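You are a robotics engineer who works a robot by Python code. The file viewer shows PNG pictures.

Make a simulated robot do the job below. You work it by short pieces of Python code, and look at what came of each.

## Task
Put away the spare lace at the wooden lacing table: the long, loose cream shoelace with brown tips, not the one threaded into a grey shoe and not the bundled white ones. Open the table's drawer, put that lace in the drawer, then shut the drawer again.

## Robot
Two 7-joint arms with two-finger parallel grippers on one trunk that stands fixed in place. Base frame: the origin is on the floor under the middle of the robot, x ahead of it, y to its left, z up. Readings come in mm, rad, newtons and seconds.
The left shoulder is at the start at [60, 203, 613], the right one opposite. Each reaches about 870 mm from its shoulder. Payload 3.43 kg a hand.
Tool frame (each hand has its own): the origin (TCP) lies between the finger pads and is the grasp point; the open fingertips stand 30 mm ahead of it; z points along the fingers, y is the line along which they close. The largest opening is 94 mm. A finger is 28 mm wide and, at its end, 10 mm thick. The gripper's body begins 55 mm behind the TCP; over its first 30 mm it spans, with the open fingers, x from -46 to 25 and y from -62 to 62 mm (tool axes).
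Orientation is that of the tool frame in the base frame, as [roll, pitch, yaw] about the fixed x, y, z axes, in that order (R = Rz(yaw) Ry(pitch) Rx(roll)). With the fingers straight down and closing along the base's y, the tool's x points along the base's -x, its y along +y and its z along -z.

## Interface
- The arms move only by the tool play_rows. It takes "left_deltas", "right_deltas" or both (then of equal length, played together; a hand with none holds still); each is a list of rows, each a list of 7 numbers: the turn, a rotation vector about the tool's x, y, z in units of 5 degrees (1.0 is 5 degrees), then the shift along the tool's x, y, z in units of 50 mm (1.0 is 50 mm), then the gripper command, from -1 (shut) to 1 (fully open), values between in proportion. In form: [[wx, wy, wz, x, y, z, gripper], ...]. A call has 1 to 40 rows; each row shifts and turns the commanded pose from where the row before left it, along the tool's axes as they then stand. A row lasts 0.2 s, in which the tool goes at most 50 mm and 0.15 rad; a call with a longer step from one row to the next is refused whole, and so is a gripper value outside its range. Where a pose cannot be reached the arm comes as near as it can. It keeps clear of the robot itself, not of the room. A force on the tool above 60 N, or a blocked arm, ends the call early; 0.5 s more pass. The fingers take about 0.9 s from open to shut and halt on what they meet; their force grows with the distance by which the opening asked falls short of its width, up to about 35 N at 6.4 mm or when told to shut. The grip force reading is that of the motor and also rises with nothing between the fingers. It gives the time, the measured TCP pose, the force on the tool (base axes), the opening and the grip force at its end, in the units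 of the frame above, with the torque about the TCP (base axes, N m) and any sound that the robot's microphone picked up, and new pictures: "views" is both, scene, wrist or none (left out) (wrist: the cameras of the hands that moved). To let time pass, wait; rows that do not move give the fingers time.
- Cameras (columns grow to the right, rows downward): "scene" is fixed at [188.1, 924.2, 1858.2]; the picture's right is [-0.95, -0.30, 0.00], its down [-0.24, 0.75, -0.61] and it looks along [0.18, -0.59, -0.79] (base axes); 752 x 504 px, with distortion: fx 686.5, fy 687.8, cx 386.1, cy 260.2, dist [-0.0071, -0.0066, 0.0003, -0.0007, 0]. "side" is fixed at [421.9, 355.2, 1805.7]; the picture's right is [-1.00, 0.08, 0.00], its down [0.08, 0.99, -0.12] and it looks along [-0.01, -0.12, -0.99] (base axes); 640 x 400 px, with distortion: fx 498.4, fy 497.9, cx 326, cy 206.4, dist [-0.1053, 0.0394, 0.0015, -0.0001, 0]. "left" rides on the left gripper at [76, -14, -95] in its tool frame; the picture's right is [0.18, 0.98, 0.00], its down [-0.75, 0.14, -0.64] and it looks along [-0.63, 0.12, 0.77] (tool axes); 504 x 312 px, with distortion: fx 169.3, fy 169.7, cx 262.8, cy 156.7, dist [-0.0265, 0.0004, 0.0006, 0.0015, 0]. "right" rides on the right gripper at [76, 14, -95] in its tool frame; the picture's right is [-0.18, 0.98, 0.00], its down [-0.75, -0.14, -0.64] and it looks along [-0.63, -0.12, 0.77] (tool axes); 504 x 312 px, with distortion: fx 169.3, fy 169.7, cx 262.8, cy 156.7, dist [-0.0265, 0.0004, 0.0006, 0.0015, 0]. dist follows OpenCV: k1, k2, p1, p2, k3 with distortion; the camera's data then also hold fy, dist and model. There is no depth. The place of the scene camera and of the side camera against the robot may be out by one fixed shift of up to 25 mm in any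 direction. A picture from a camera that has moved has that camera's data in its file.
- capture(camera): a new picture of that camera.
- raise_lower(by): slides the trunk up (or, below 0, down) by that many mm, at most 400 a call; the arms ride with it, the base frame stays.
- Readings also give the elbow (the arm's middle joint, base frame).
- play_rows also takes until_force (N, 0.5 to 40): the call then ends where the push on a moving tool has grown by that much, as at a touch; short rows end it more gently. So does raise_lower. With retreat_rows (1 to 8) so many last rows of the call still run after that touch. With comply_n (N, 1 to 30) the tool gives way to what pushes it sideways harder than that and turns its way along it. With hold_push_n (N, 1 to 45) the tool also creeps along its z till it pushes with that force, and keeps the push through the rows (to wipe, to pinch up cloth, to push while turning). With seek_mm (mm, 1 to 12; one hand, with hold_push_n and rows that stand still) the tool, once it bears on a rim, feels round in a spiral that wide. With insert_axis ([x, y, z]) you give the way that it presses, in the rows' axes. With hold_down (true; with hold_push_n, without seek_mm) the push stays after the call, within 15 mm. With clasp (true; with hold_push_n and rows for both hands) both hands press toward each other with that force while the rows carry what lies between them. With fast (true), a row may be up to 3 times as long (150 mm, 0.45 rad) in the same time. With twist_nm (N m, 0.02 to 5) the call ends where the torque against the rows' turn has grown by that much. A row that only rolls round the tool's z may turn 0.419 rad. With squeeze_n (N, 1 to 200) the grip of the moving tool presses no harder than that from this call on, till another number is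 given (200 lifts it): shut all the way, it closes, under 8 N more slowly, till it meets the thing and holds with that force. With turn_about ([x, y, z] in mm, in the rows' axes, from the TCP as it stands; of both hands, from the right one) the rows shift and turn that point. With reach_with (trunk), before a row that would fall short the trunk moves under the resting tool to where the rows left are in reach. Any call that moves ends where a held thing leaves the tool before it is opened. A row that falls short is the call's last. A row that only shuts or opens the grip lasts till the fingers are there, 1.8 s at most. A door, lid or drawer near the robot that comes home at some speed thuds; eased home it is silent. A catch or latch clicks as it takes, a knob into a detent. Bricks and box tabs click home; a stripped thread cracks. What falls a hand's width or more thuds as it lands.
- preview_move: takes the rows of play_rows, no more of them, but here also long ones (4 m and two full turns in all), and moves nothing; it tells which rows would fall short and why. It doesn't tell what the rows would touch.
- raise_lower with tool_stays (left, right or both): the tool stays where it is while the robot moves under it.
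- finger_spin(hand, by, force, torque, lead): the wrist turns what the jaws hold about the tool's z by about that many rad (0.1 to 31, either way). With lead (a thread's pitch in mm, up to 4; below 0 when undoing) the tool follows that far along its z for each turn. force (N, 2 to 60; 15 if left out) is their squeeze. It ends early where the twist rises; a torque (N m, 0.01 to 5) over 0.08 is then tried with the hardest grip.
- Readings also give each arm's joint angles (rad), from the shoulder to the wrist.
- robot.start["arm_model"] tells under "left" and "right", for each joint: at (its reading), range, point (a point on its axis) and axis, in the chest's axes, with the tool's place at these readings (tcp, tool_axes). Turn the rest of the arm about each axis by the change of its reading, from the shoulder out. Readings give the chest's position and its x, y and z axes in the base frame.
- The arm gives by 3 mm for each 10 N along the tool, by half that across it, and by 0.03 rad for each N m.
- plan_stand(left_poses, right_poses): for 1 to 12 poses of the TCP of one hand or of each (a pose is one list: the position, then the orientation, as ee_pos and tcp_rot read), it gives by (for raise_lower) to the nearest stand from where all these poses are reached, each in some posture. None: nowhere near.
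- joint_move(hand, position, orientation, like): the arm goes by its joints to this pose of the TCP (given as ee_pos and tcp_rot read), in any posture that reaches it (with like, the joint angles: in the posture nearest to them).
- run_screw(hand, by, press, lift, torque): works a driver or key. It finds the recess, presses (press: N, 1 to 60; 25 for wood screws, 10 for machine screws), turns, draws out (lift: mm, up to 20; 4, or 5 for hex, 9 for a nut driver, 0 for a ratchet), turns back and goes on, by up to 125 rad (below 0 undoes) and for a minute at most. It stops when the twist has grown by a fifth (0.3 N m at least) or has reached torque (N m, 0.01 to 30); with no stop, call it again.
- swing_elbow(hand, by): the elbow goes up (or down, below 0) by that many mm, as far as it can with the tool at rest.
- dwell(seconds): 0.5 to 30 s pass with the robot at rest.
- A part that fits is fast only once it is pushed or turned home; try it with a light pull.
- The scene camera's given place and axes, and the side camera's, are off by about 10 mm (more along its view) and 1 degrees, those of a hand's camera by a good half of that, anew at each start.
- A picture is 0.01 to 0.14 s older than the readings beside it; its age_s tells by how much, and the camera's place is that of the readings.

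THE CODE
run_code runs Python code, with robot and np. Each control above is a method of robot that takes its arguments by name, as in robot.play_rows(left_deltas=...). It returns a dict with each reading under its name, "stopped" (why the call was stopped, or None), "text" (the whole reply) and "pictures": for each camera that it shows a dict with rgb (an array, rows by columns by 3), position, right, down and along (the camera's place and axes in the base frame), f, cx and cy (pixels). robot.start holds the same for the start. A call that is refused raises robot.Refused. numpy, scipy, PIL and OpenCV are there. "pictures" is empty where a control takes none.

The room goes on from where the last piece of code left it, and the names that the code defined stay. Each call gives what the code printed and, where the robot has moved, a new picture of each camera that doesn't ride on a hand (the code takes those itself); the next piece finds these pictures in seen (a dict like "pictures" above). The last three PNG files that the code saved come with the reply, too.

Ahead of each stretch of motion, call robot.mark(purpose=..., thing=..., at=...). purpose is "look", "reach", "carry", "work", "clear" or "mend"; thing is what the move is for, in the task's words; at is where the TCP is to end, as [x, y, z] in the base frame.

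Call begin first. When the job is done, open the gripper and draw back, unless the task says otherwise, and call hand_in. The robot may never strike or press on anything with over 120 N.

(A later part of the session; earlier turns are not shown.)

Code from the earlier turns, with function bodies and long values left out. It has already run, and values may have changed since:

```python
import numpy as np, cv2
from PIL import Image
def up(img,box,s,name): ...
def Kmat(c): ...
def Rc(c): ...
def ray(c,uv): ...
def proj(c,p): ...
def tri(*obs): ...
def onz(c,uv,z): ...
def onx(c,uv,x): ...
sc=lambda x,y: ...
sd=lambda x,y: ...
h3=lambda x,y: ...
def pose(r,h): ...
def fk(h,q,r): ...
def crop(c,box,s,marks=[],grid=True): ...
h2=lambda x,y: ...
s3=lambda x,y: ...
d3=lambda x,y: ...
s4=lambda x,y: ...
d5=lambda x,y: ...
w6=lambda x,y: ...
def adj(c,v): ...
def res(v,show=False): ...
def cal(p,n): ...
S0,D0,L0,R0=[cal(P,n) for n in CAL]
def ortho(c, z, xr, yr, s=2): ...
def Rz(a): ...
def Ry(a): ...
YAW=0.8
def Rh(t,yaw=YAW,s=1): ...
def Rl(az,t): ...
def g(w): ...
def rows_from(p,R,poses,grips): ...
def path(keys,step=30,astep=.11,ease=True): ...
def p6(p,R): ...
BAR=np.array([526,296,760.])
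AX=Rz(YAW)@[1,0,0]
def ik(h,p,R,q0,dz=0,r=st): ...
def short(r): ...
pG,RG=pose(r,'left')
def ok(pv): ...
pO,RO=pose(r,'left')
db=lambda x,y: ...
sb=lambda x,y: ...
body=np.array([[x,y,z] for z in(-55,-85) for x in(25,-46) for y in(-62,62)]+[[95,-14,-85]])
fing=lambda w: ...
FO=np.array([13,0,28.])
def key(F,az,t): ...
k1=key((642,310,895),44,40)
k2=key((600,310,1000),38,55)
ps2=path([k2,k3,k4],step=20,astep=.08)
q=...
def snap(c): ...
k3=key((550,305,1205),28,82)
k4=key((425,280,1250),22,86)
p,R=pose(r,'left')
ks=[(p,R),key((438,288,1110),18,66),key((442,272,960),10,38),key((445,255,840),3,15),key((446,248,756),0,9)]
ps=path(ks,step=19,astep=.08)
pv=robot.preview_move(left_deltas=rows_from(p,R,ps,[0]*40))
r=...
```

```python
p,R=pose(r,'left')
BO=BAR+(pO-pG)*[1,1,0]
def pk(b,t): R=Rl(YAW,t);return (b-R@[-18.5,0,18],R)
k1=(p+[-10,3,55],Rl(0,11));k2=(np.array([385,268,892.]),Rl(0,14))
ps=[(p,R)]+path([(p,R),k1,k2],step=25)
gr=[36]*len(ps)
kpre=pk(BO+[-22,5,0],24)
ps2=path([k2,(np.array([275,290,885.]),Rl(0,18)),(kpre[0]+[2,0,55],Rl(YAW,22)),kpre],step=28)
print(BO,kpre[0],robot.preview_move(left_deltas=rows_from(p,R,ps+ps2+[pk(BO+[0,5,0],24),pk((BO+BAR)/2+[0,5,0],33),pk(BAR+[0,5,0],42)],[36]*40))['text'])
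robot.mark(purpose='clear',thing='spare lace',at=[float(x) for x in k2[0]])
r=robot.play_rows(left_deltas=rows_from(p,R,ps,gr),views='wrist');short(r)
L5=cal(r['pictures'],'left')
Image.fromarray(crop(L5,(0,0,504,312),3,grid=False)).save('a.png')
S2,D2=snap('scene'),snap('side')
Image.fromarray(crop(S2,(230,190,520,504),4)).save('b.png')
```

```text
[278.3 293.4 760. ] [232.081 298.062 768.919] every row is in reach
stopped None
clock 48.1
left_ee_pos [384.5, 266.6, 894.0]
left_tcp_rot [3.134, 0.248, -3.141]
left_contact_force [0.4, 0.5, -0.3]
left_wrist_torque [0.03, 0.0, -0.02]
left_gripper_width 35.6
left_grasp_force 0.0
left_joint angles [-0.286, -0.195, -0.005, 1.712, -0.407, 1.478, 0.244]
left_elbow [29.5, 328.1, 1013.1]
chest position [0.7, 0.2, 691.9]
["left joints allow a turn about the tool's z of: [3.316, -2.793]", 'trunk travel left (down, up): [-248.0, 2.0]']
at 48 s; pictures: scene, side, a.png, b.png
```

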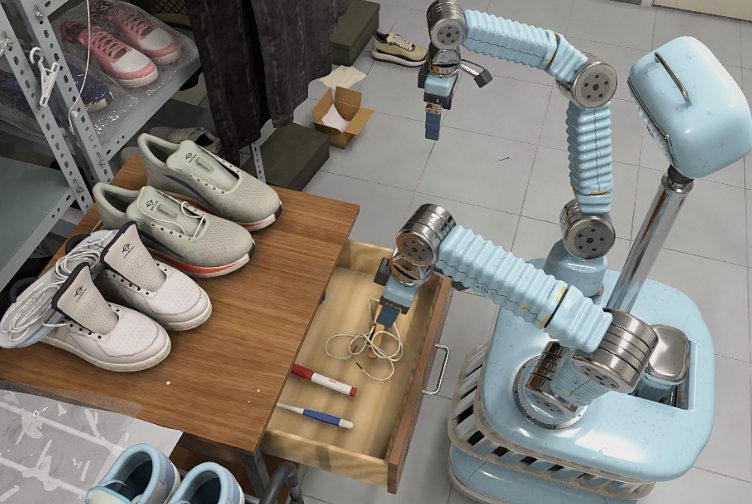

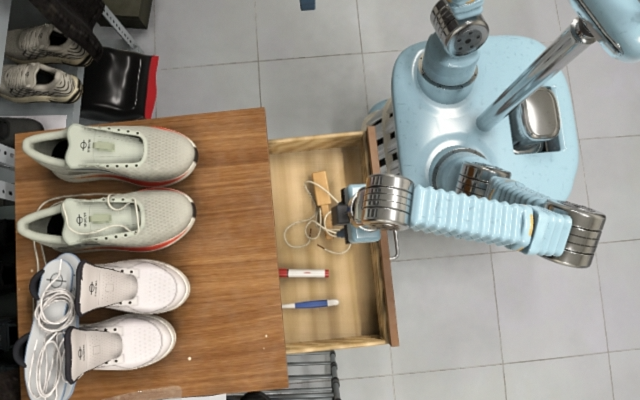

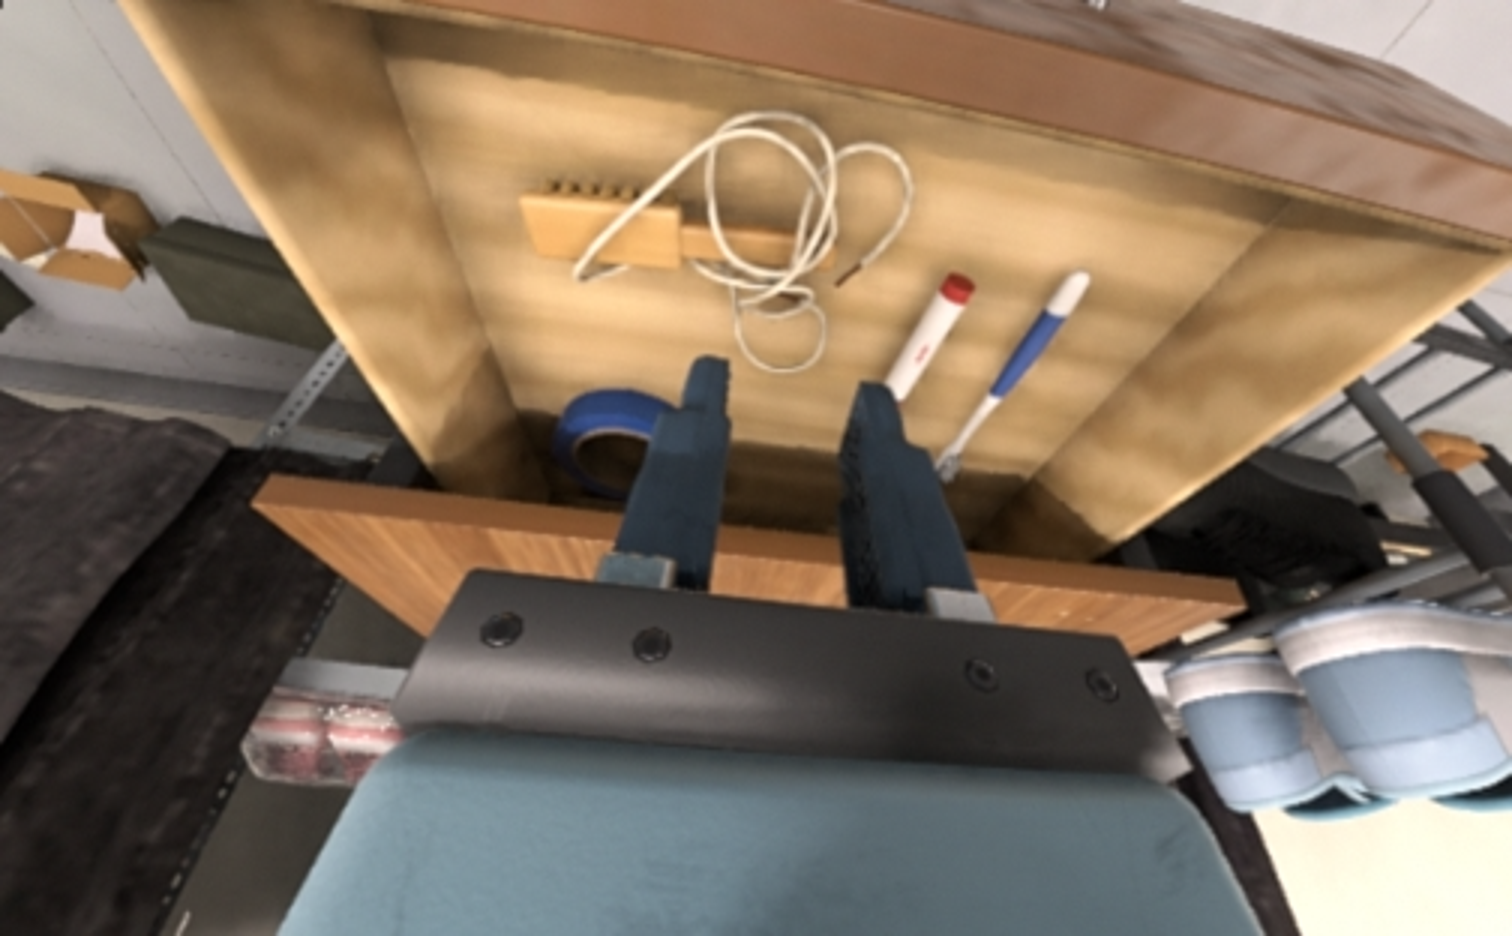

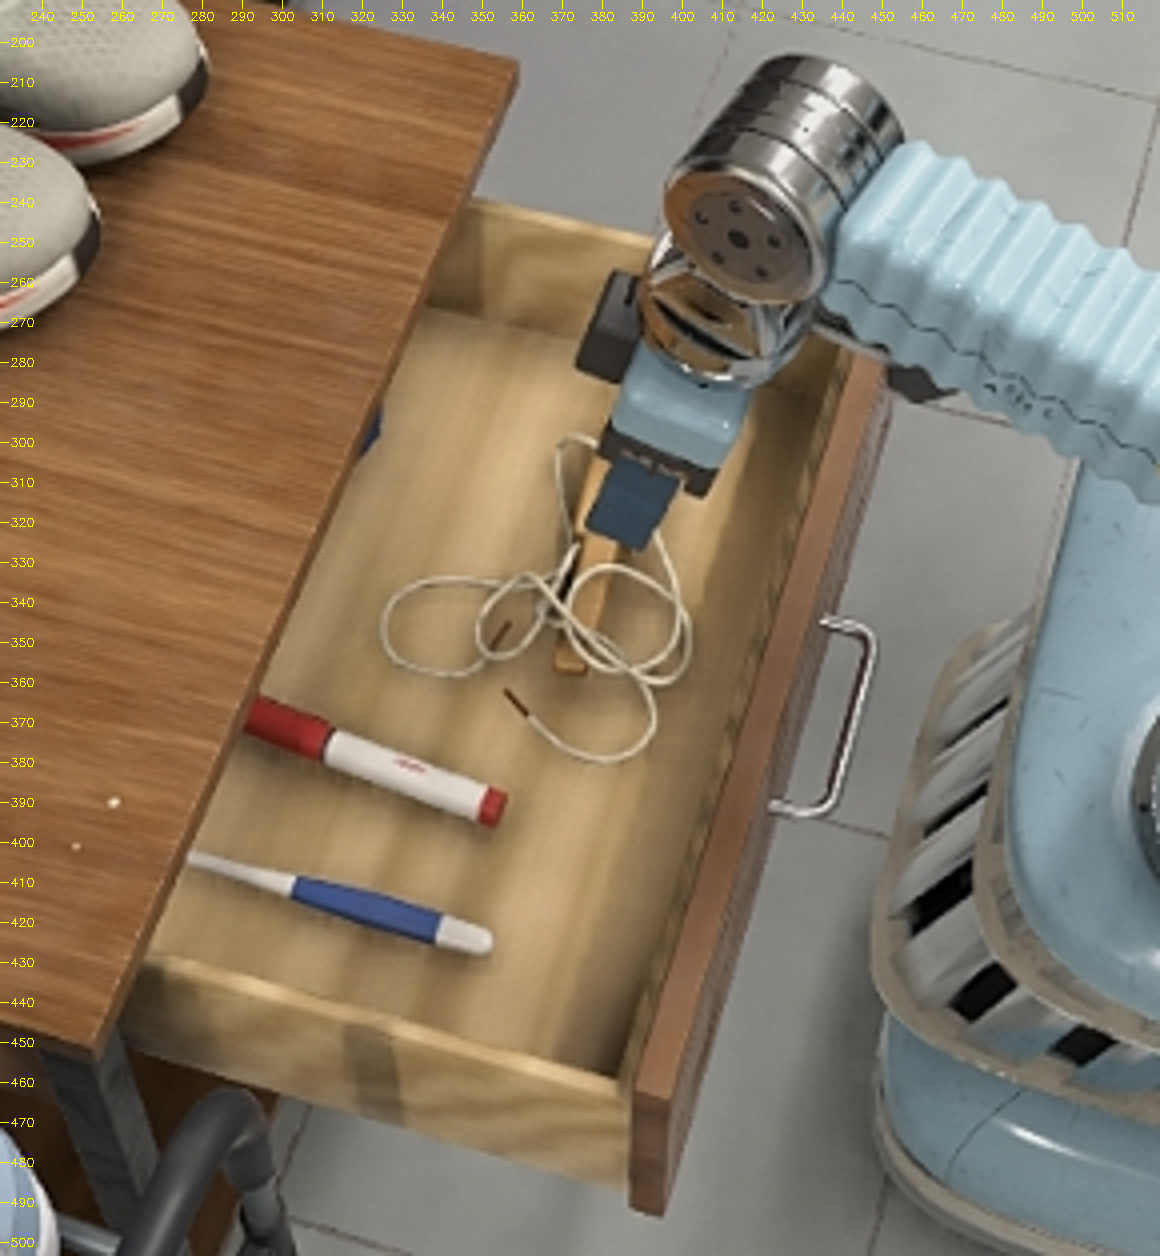

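```python
print('lace tops',tri((L5,h3(578,276)),(S2,sb(562,442))),tri((L5,h3(745,303)),(S2,sb(530,577))))
p,R=pose(r,'left')
ps2=path([(p,R),(np.array([275,290,885.]),Rl(0,18)),(kpre[0]+[2,0,55],Rl(YAW,22)),kpre],step=28)
kend=pk(BAR-22*AX+[0,5,0],42)
ps3=path([kpre,pk(BO+10*AX+[0,5,0],25),pk((BO+BAR)/2+[0,5,0],34),kend],step=14)
pv=robot.preview_move(left_deltas=rows_from(p,R,ps2+ps3,[14]*40));print(len(ps2),len(ps3),pv['text'])
if ok(pv):
    robot.mark(purpose='reach',thing='drawer handle',at=[float(x) for x in kpre[0]])
    r=robot.play_rows(left_deltas=rows_from(p,R,ps2,np.interp(np.arange(len(ps2)),[0,4],[32,14])));short(r)
    p,R=pose(r,'left')
    if r['stopped'] is None and np.linalg.norm(p-kpre[0])<5:
        ps3=path([(p,R),pk(BO+10*AX+[0,5,0],25),pk((BO+BAR)/2+[0,5,0],34),kend],step=14)
        robot.mark(purpose='work',thing='drawer',at=[float(x) for x in pk(BAR+[0,5,0],42)[0]])
        r=robot.play_rows(left_deltas=rows_from(p,R,ps3,[14]*40),views='wrist');short(r)
        Image.fromarray(crop(cal(r['pictures'],'left'),(0,0,504,312),3,grid=False)).save('a.png')
        Image.fromarray(crop(snap('scene'),(230,190,520,504),4)).save('b.png')
```

```text
lace tops (array([460.8, 157.5, 723.9]), [0.3, 0.3]) (array([446.8, 249.8, 742.2]), [0.3, 0.3])
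11 20 every row is in reach
stopped None
clock 50.6
left_ee_pos [231.2, 298.5, 766.3]
left_tcp_rot [-3.132, 0.418, -3.125]
left_contact_force [0.2, 0.5, -0.1]
left_wrist_torque [0.02, 0.05, -0.01]
left_gripper_width 15.5
left_grasp_force 0.0
left_joint angles [-0.279, -0.85, -0.089, 2.454, -0.503, 1.206, 0.25]
left_elbow [-165.0, 350.5, 907.3]
chest position [0.3, 0.3, 692.0]
["left joints allow a turn about the tool's z of: [4.189, -3.316]", 'trunk travel left (down, up): [-248.0, 2.0]']
stopped None
clock 55.0
left_ee_pos [480.1, 301.8, 760.0]
left_tcp_rot [-3.14, 0.728, -3.123]
left_contact_force [-3.2, -0.4, -2.9]
left_wrist_torque [-0.06, 0.1, 0.04]
left_gripper_width 15.5
left_grasp_force 0.2
left_joint angles [-0.206, -0.169, -0.229, 2.18, -0.705, 0.449, 0.386]
left_elbow [37.3, 333.1, 1011.8]
chest position [0.7, 0.4, 692.0]
["left joints allow a turn about the tool's z of: [3.665, -4.363]", 'trunk travel left (down, up): [-248.0, 2.0]']
at 55 s; pictures: scene, side, a.png, b.png
```

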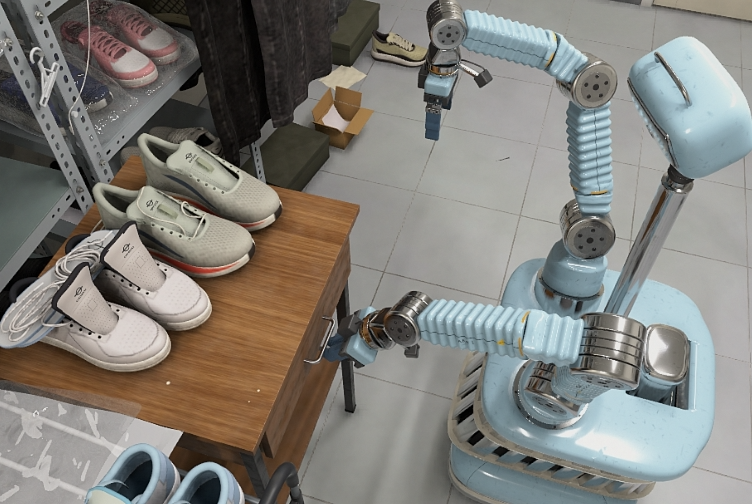

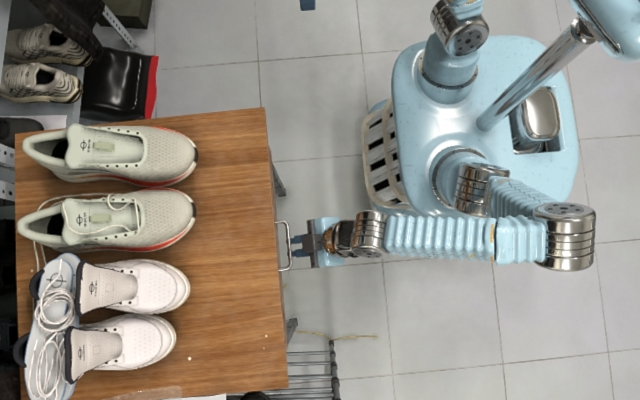

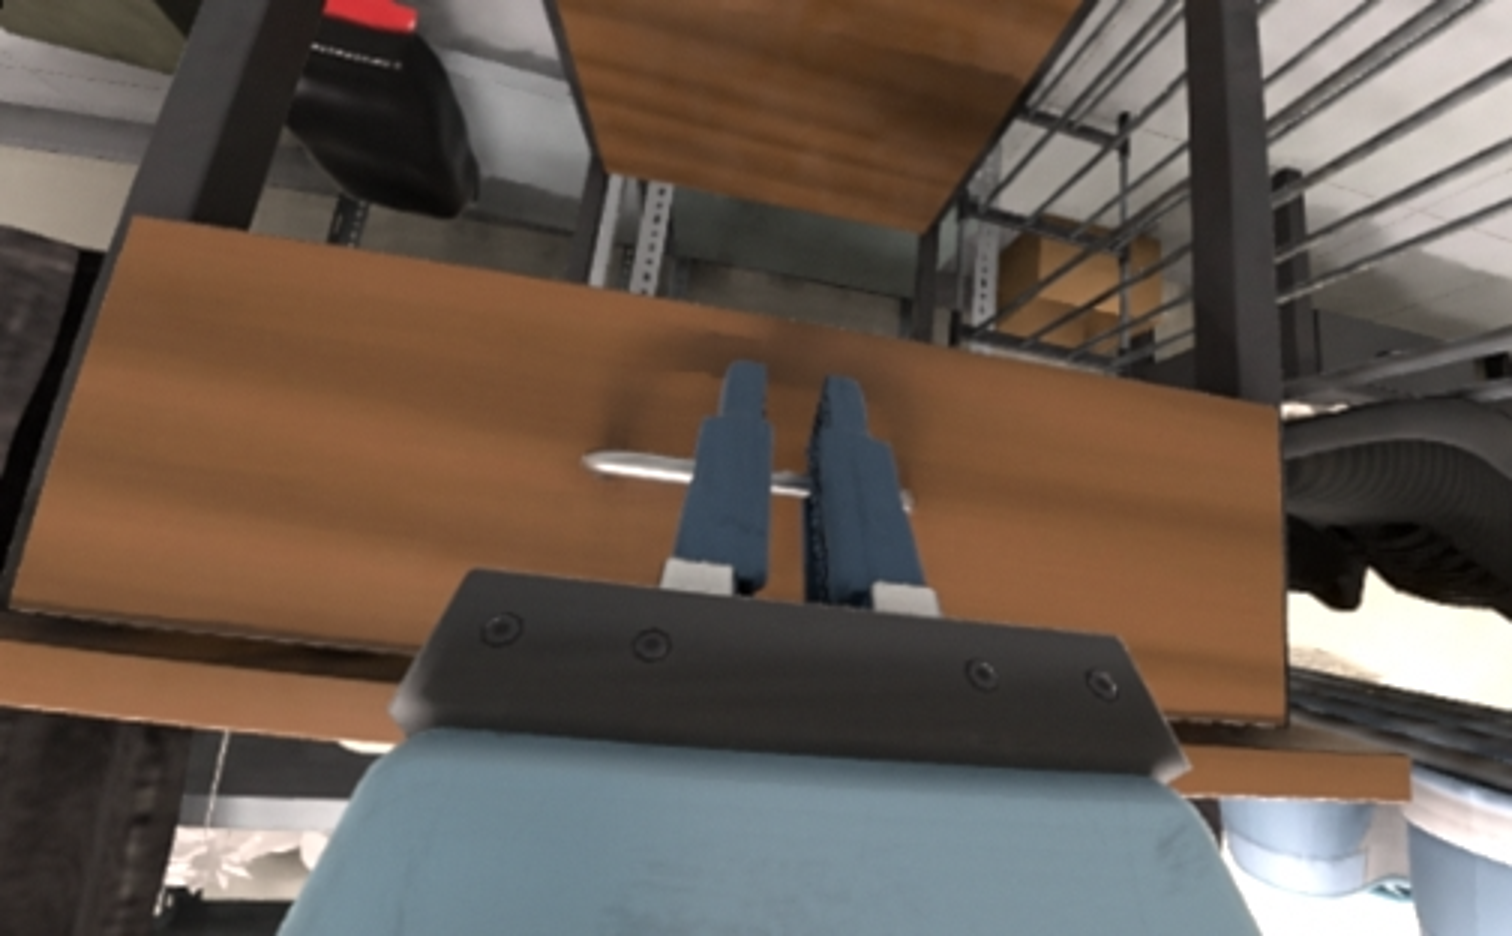

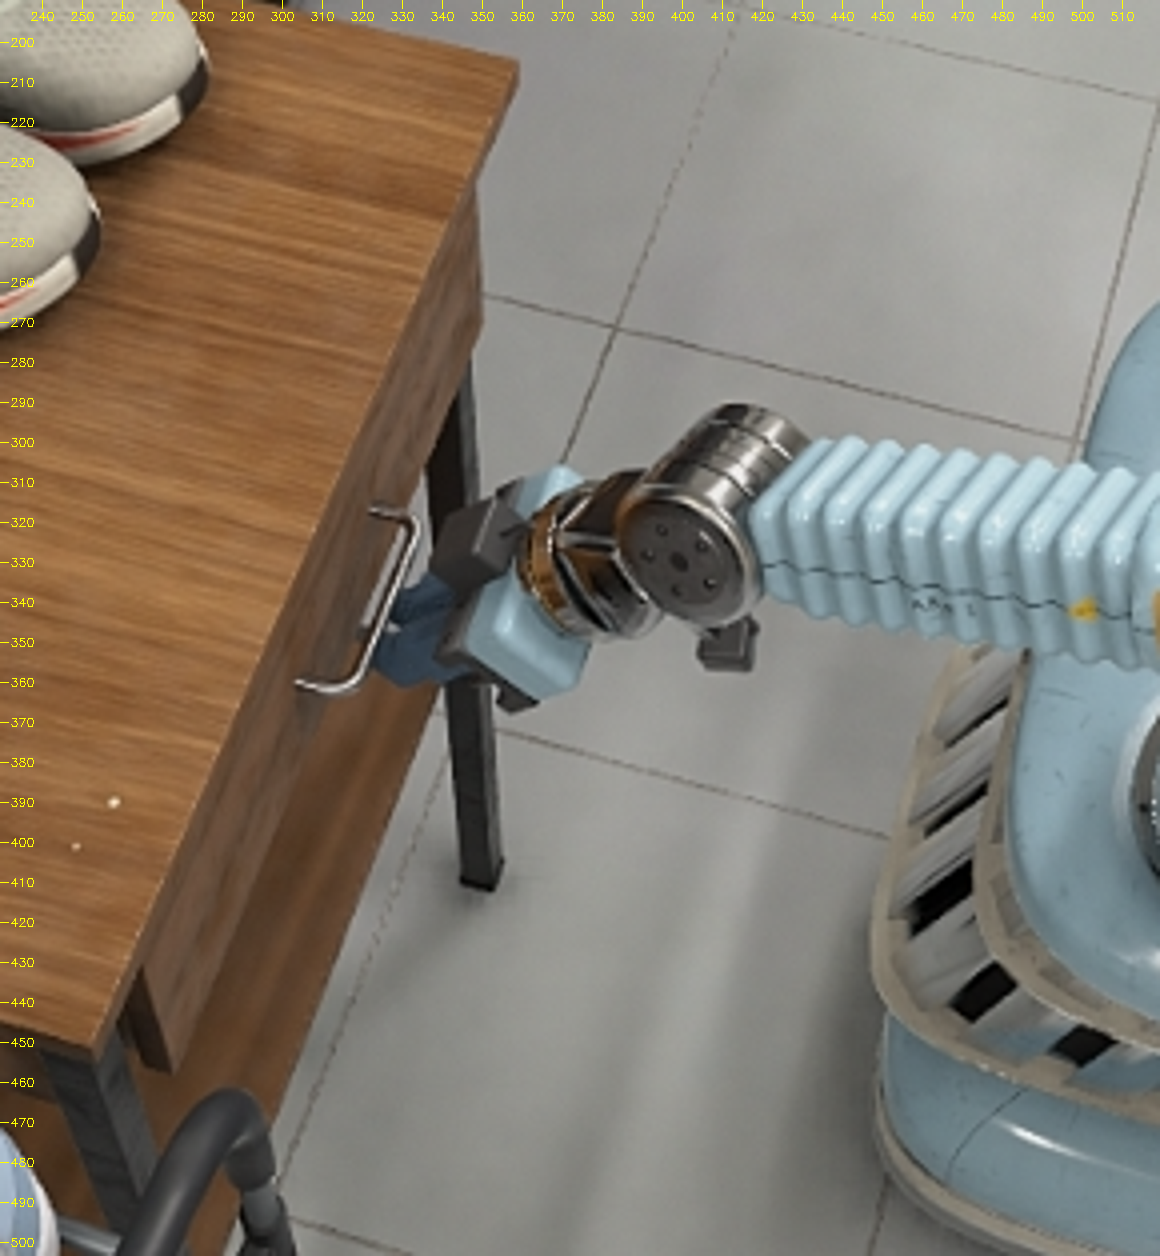

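```python
p,R=pose(r,'left')
ds=np.cumsum([4,4,4,3,3,2,2,2,2,2,2])
r=robot.play_rows(left_deltas=rows_from(p,R,[(p+d*AX,R) for d in ds],[14]*40),until_force=10,views='wrist');short(r)
S3,D3=snap('scene'),snap('side')
Image.fromarray(np.hstack([crop(S0,(285,300,335,375),10),crop(S3,(285,300,335,375),10)])).save('a.png')
Image.fromarray(np.hstack([crop(D0,(255,210,300,285),10),crop(D3,(255,210,300,285),10)])).save('b.png')
Image.fromarray(crop(cal(r['pictures'],'left'),(0,0,504,312),2,grid=False)).save('c.png')
```

```text
stopped stopped in row 11 (left hand): the force on the tool changed by as much as was asked; the commanded pose now lies on the row's line, as far along as the tool got
clock 57.7
left_ee_pos [503.4, 302.8, 759.8]
left_tcp_rot [3.141, 0.727, -3.126]
left_contact_force [-0.8, 0.2, -3.1]
left_wrist_torque [-0.03, 0.05, 0.02]
left_gripper_width 15.5
left_grasp_force 0.0
left_joint angles [-0.208, -0.098, -0.243, 2.114, -0.67, 0.435, 0.354]
left_elbow [66.0, 330.2, 1013.5]
chest position [1.0, 0.4, 692.0]
["left joints allow a turn about the tool's z of: [3.491, -2.793]", 'trunk travel left (down, up): [-248.0, 2.0]', 'heard: thud', "stopped in row 11 (left hand): the force on the tool changed by as much as was asked; the commanded pose now lies on the row's line, as far along as the tool got"]
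at 58 s; pictures: scene, side, a.png, b.png, c.png
```

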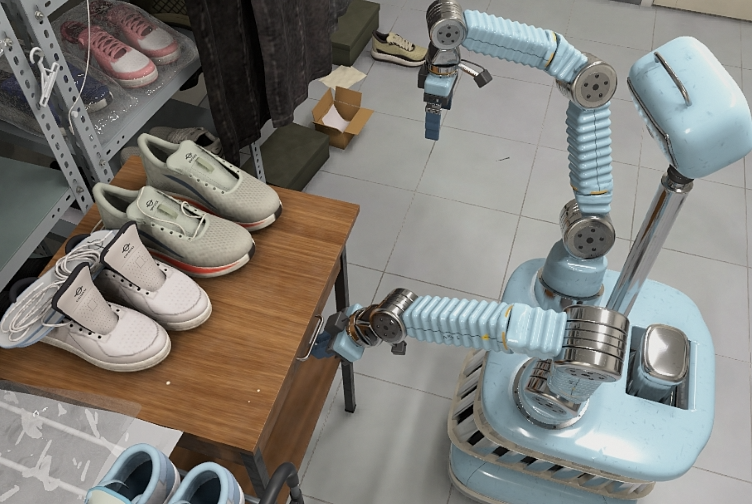

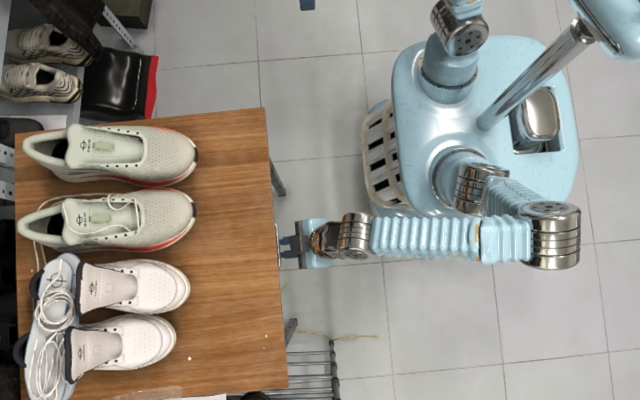

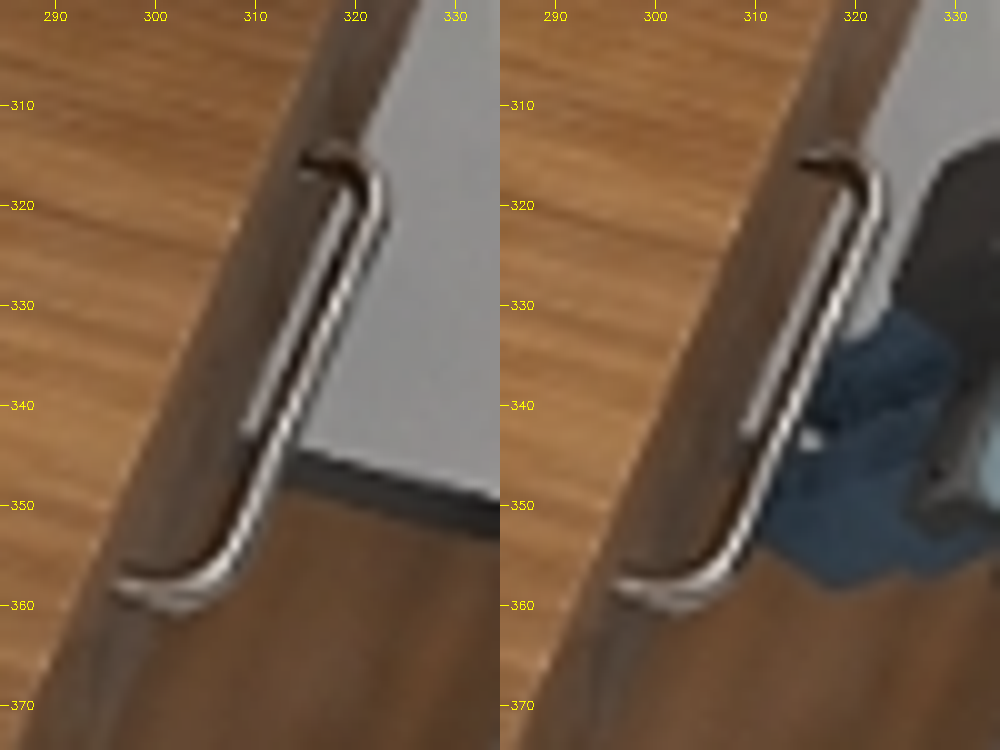

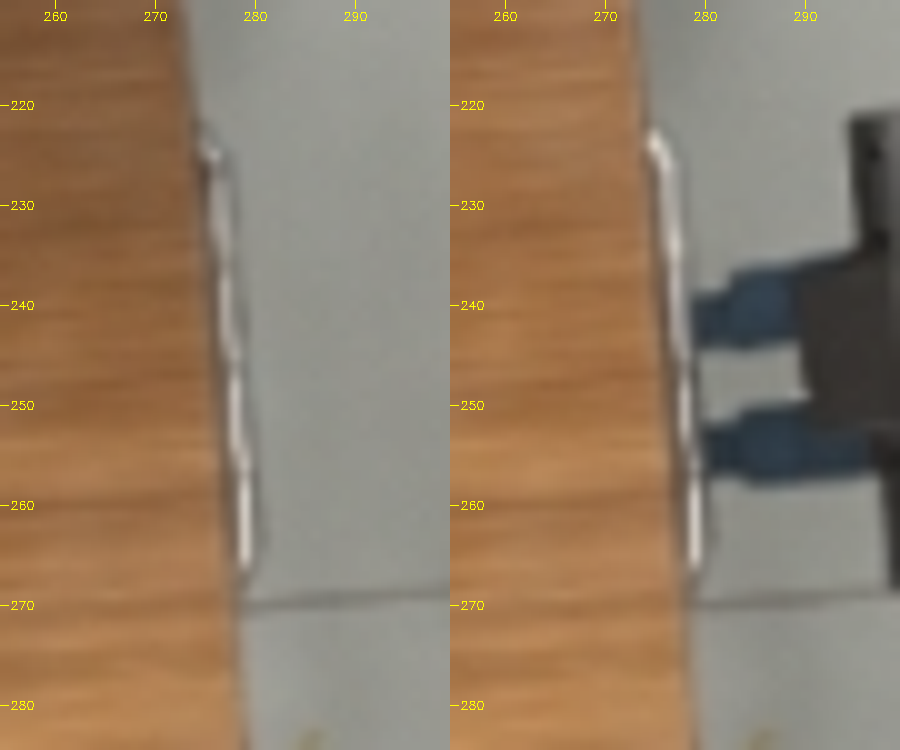

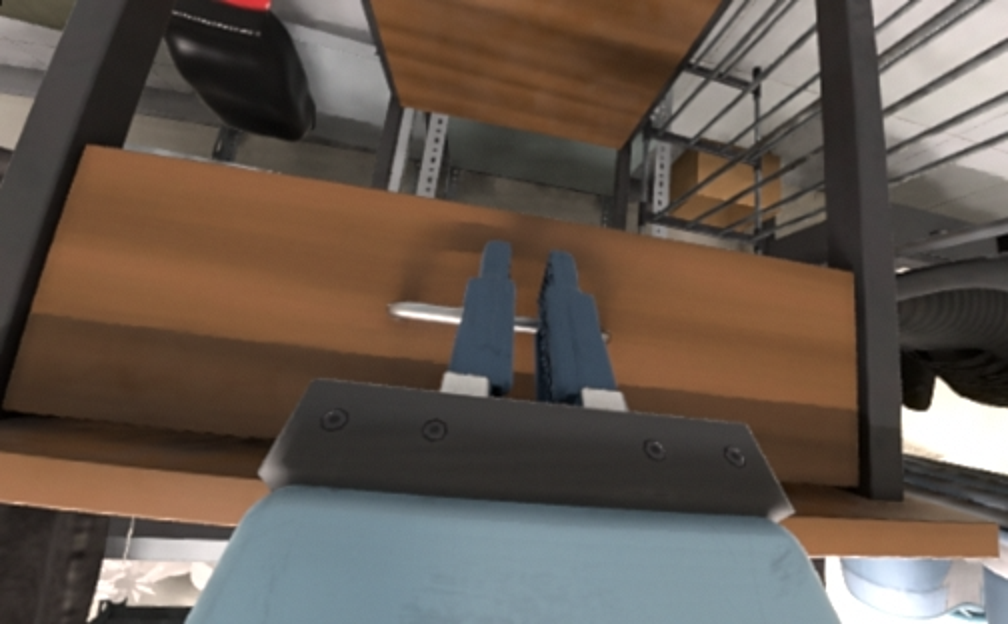

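```python
p,R=pose(r,'left')
e=np.array([395,295,815.])
ps=path([(p,R),(p-35*AX+[0,0,10],R),(e,Rl(0,30))],step=26)
robot.mark(purpose='clear',thing='drawer',at=[float(x) for x in e])
r=robot.play_rows(left_deltas=rows_from(p,R,ps,[14,14,50,94]+[94]*20),views='wrist');short(r)
S4,D4=snap('scene'),snap('side')
Image.fromarray(np.hstack([crop(S0,(0,110,380,504),2,grid=False),crop(S4,(0,110,380,504),2,grid=False)])).save('a.png')
Image.fromarray(np.hstack([crop(S0,(285,300,335,375),10),crop(S4,(285,300,335,375),10)])).save('b.png')
Image.fromarray(crop(cal(r['pictures'],'left'),(0,0,504,312),3,grid=False)).save('c.png')
```

```text
stopped None
clock 59.6
left_ee_pos [392.9, 292.6, 816.8]
left_tcp_rot [3.14, 0.524, 3.135]
left_contact_force [0.6, 0.1, -0.4]
left_wrist_torque [0.03, 0.01, 0.01]
left_gripper_width 93.7
left_grasp_force 0.1
left_joint angles [-0.279, -0.372, -0.138, 2.112, -0.525, 0.949, 0.248]
left_elbow [-23.5, 343.3, 995.3]
chest position [0.7, 0.3, 692.0]
["left joints allow a turn about the tool's z of: [3.84, -4.363]", 'trunk travel left (down, up): [-248.0, 2.0]']
at 60 s; pictures: scene, side, a.png, b.png, c.png
```

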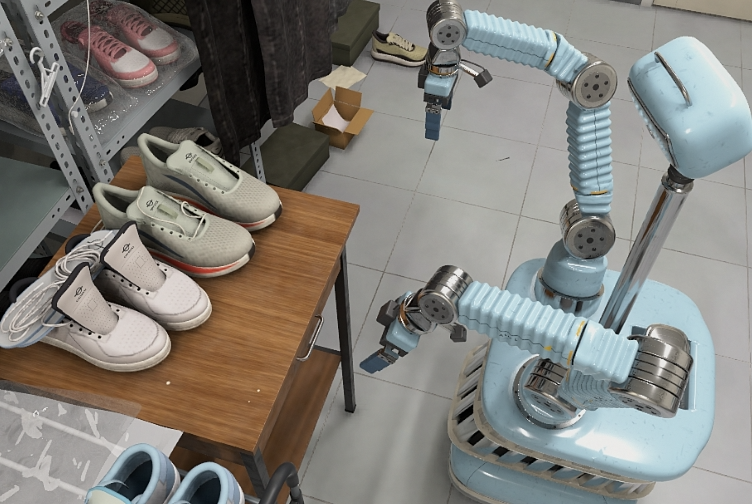

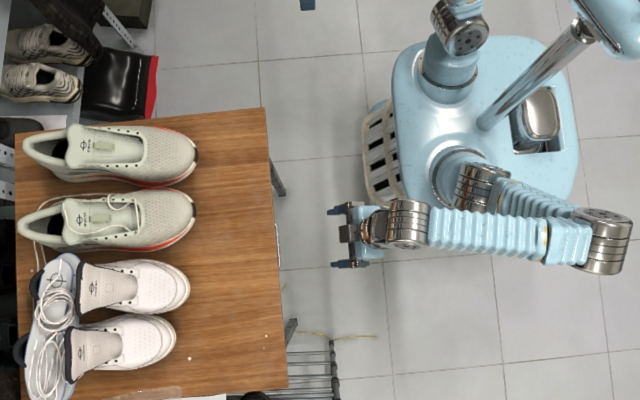

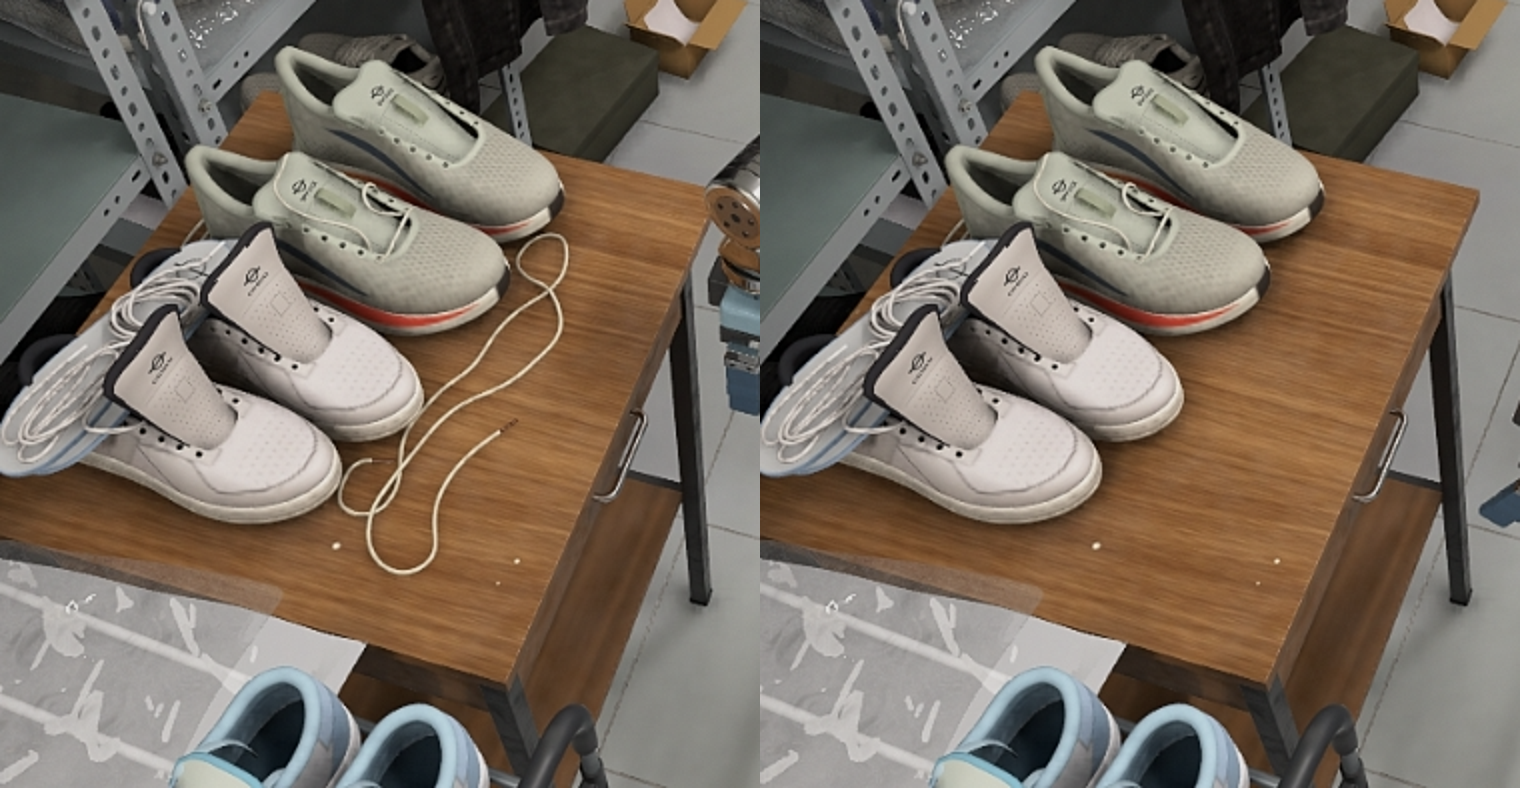

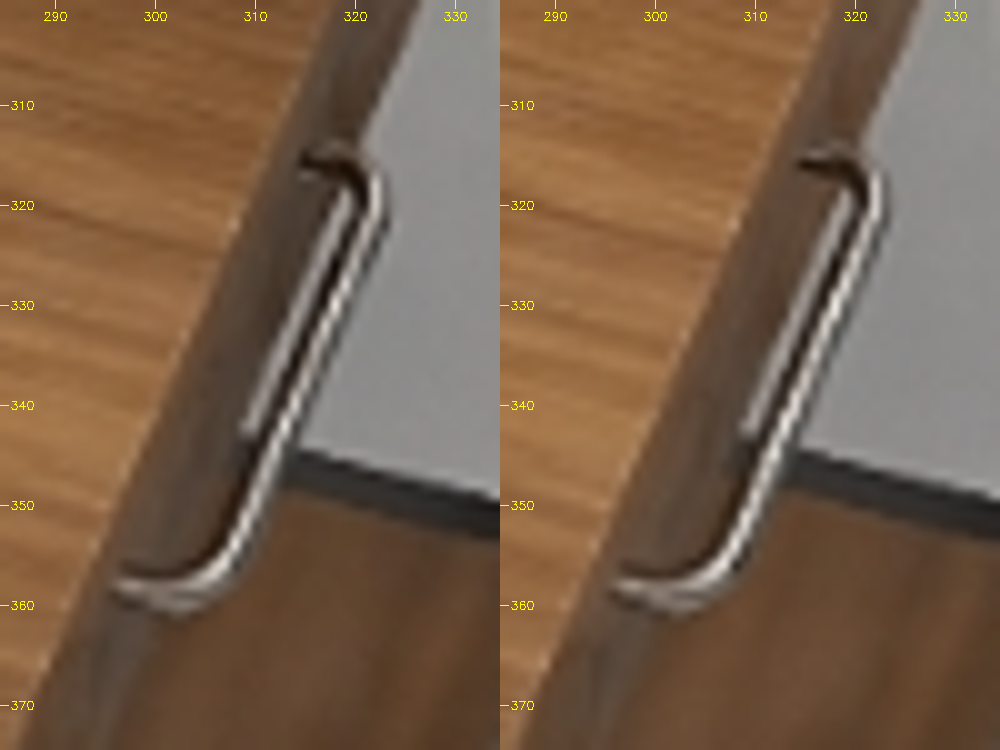

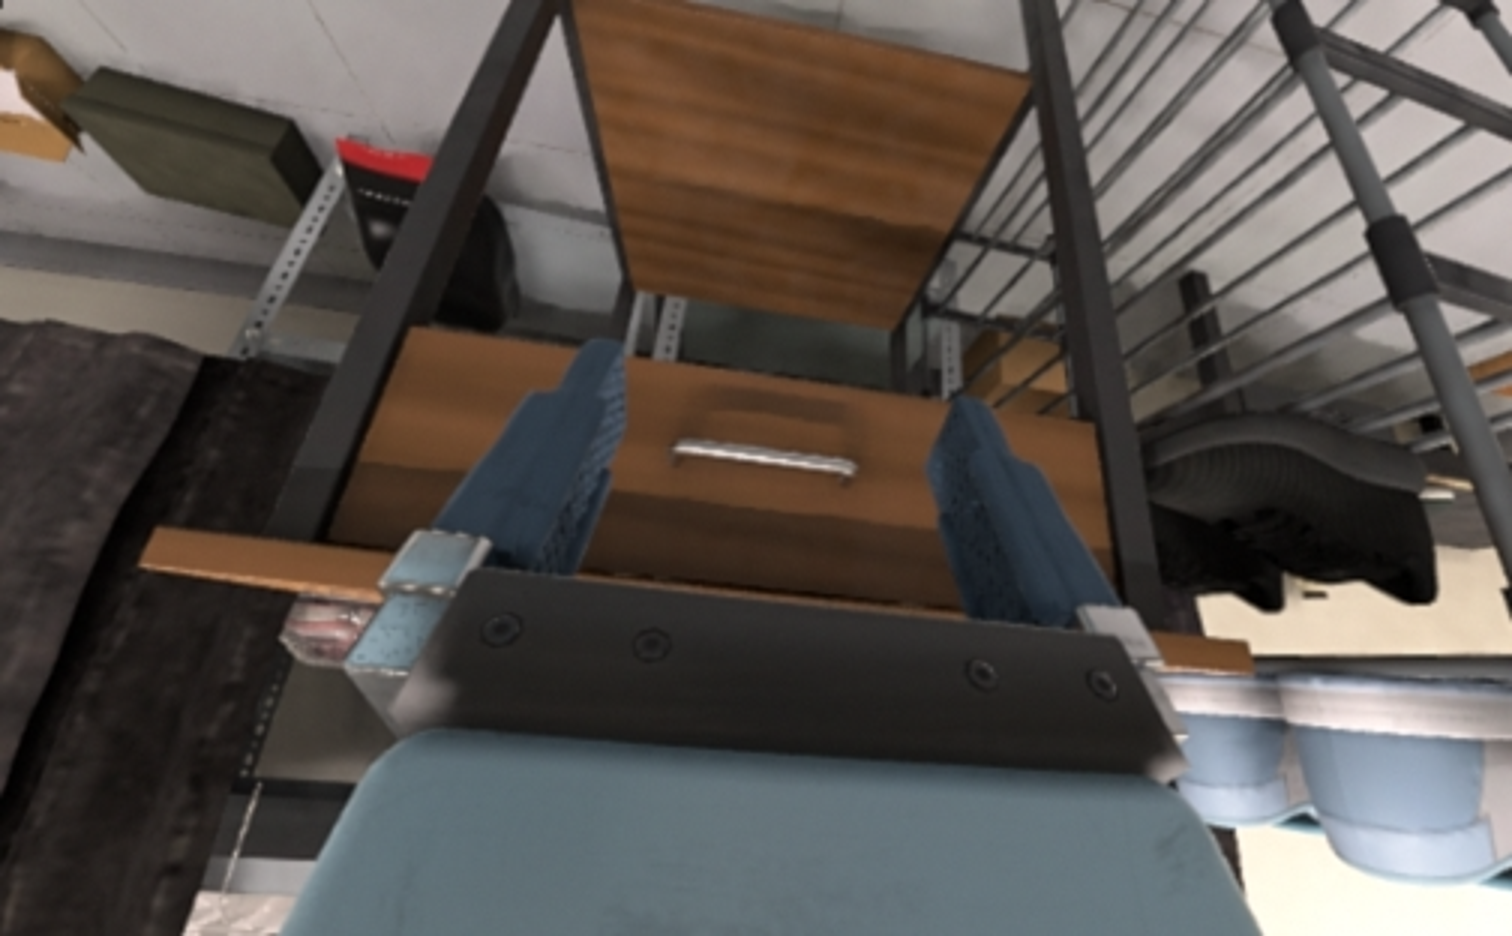

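Request:
hand_in()

```text
Handed in.
```

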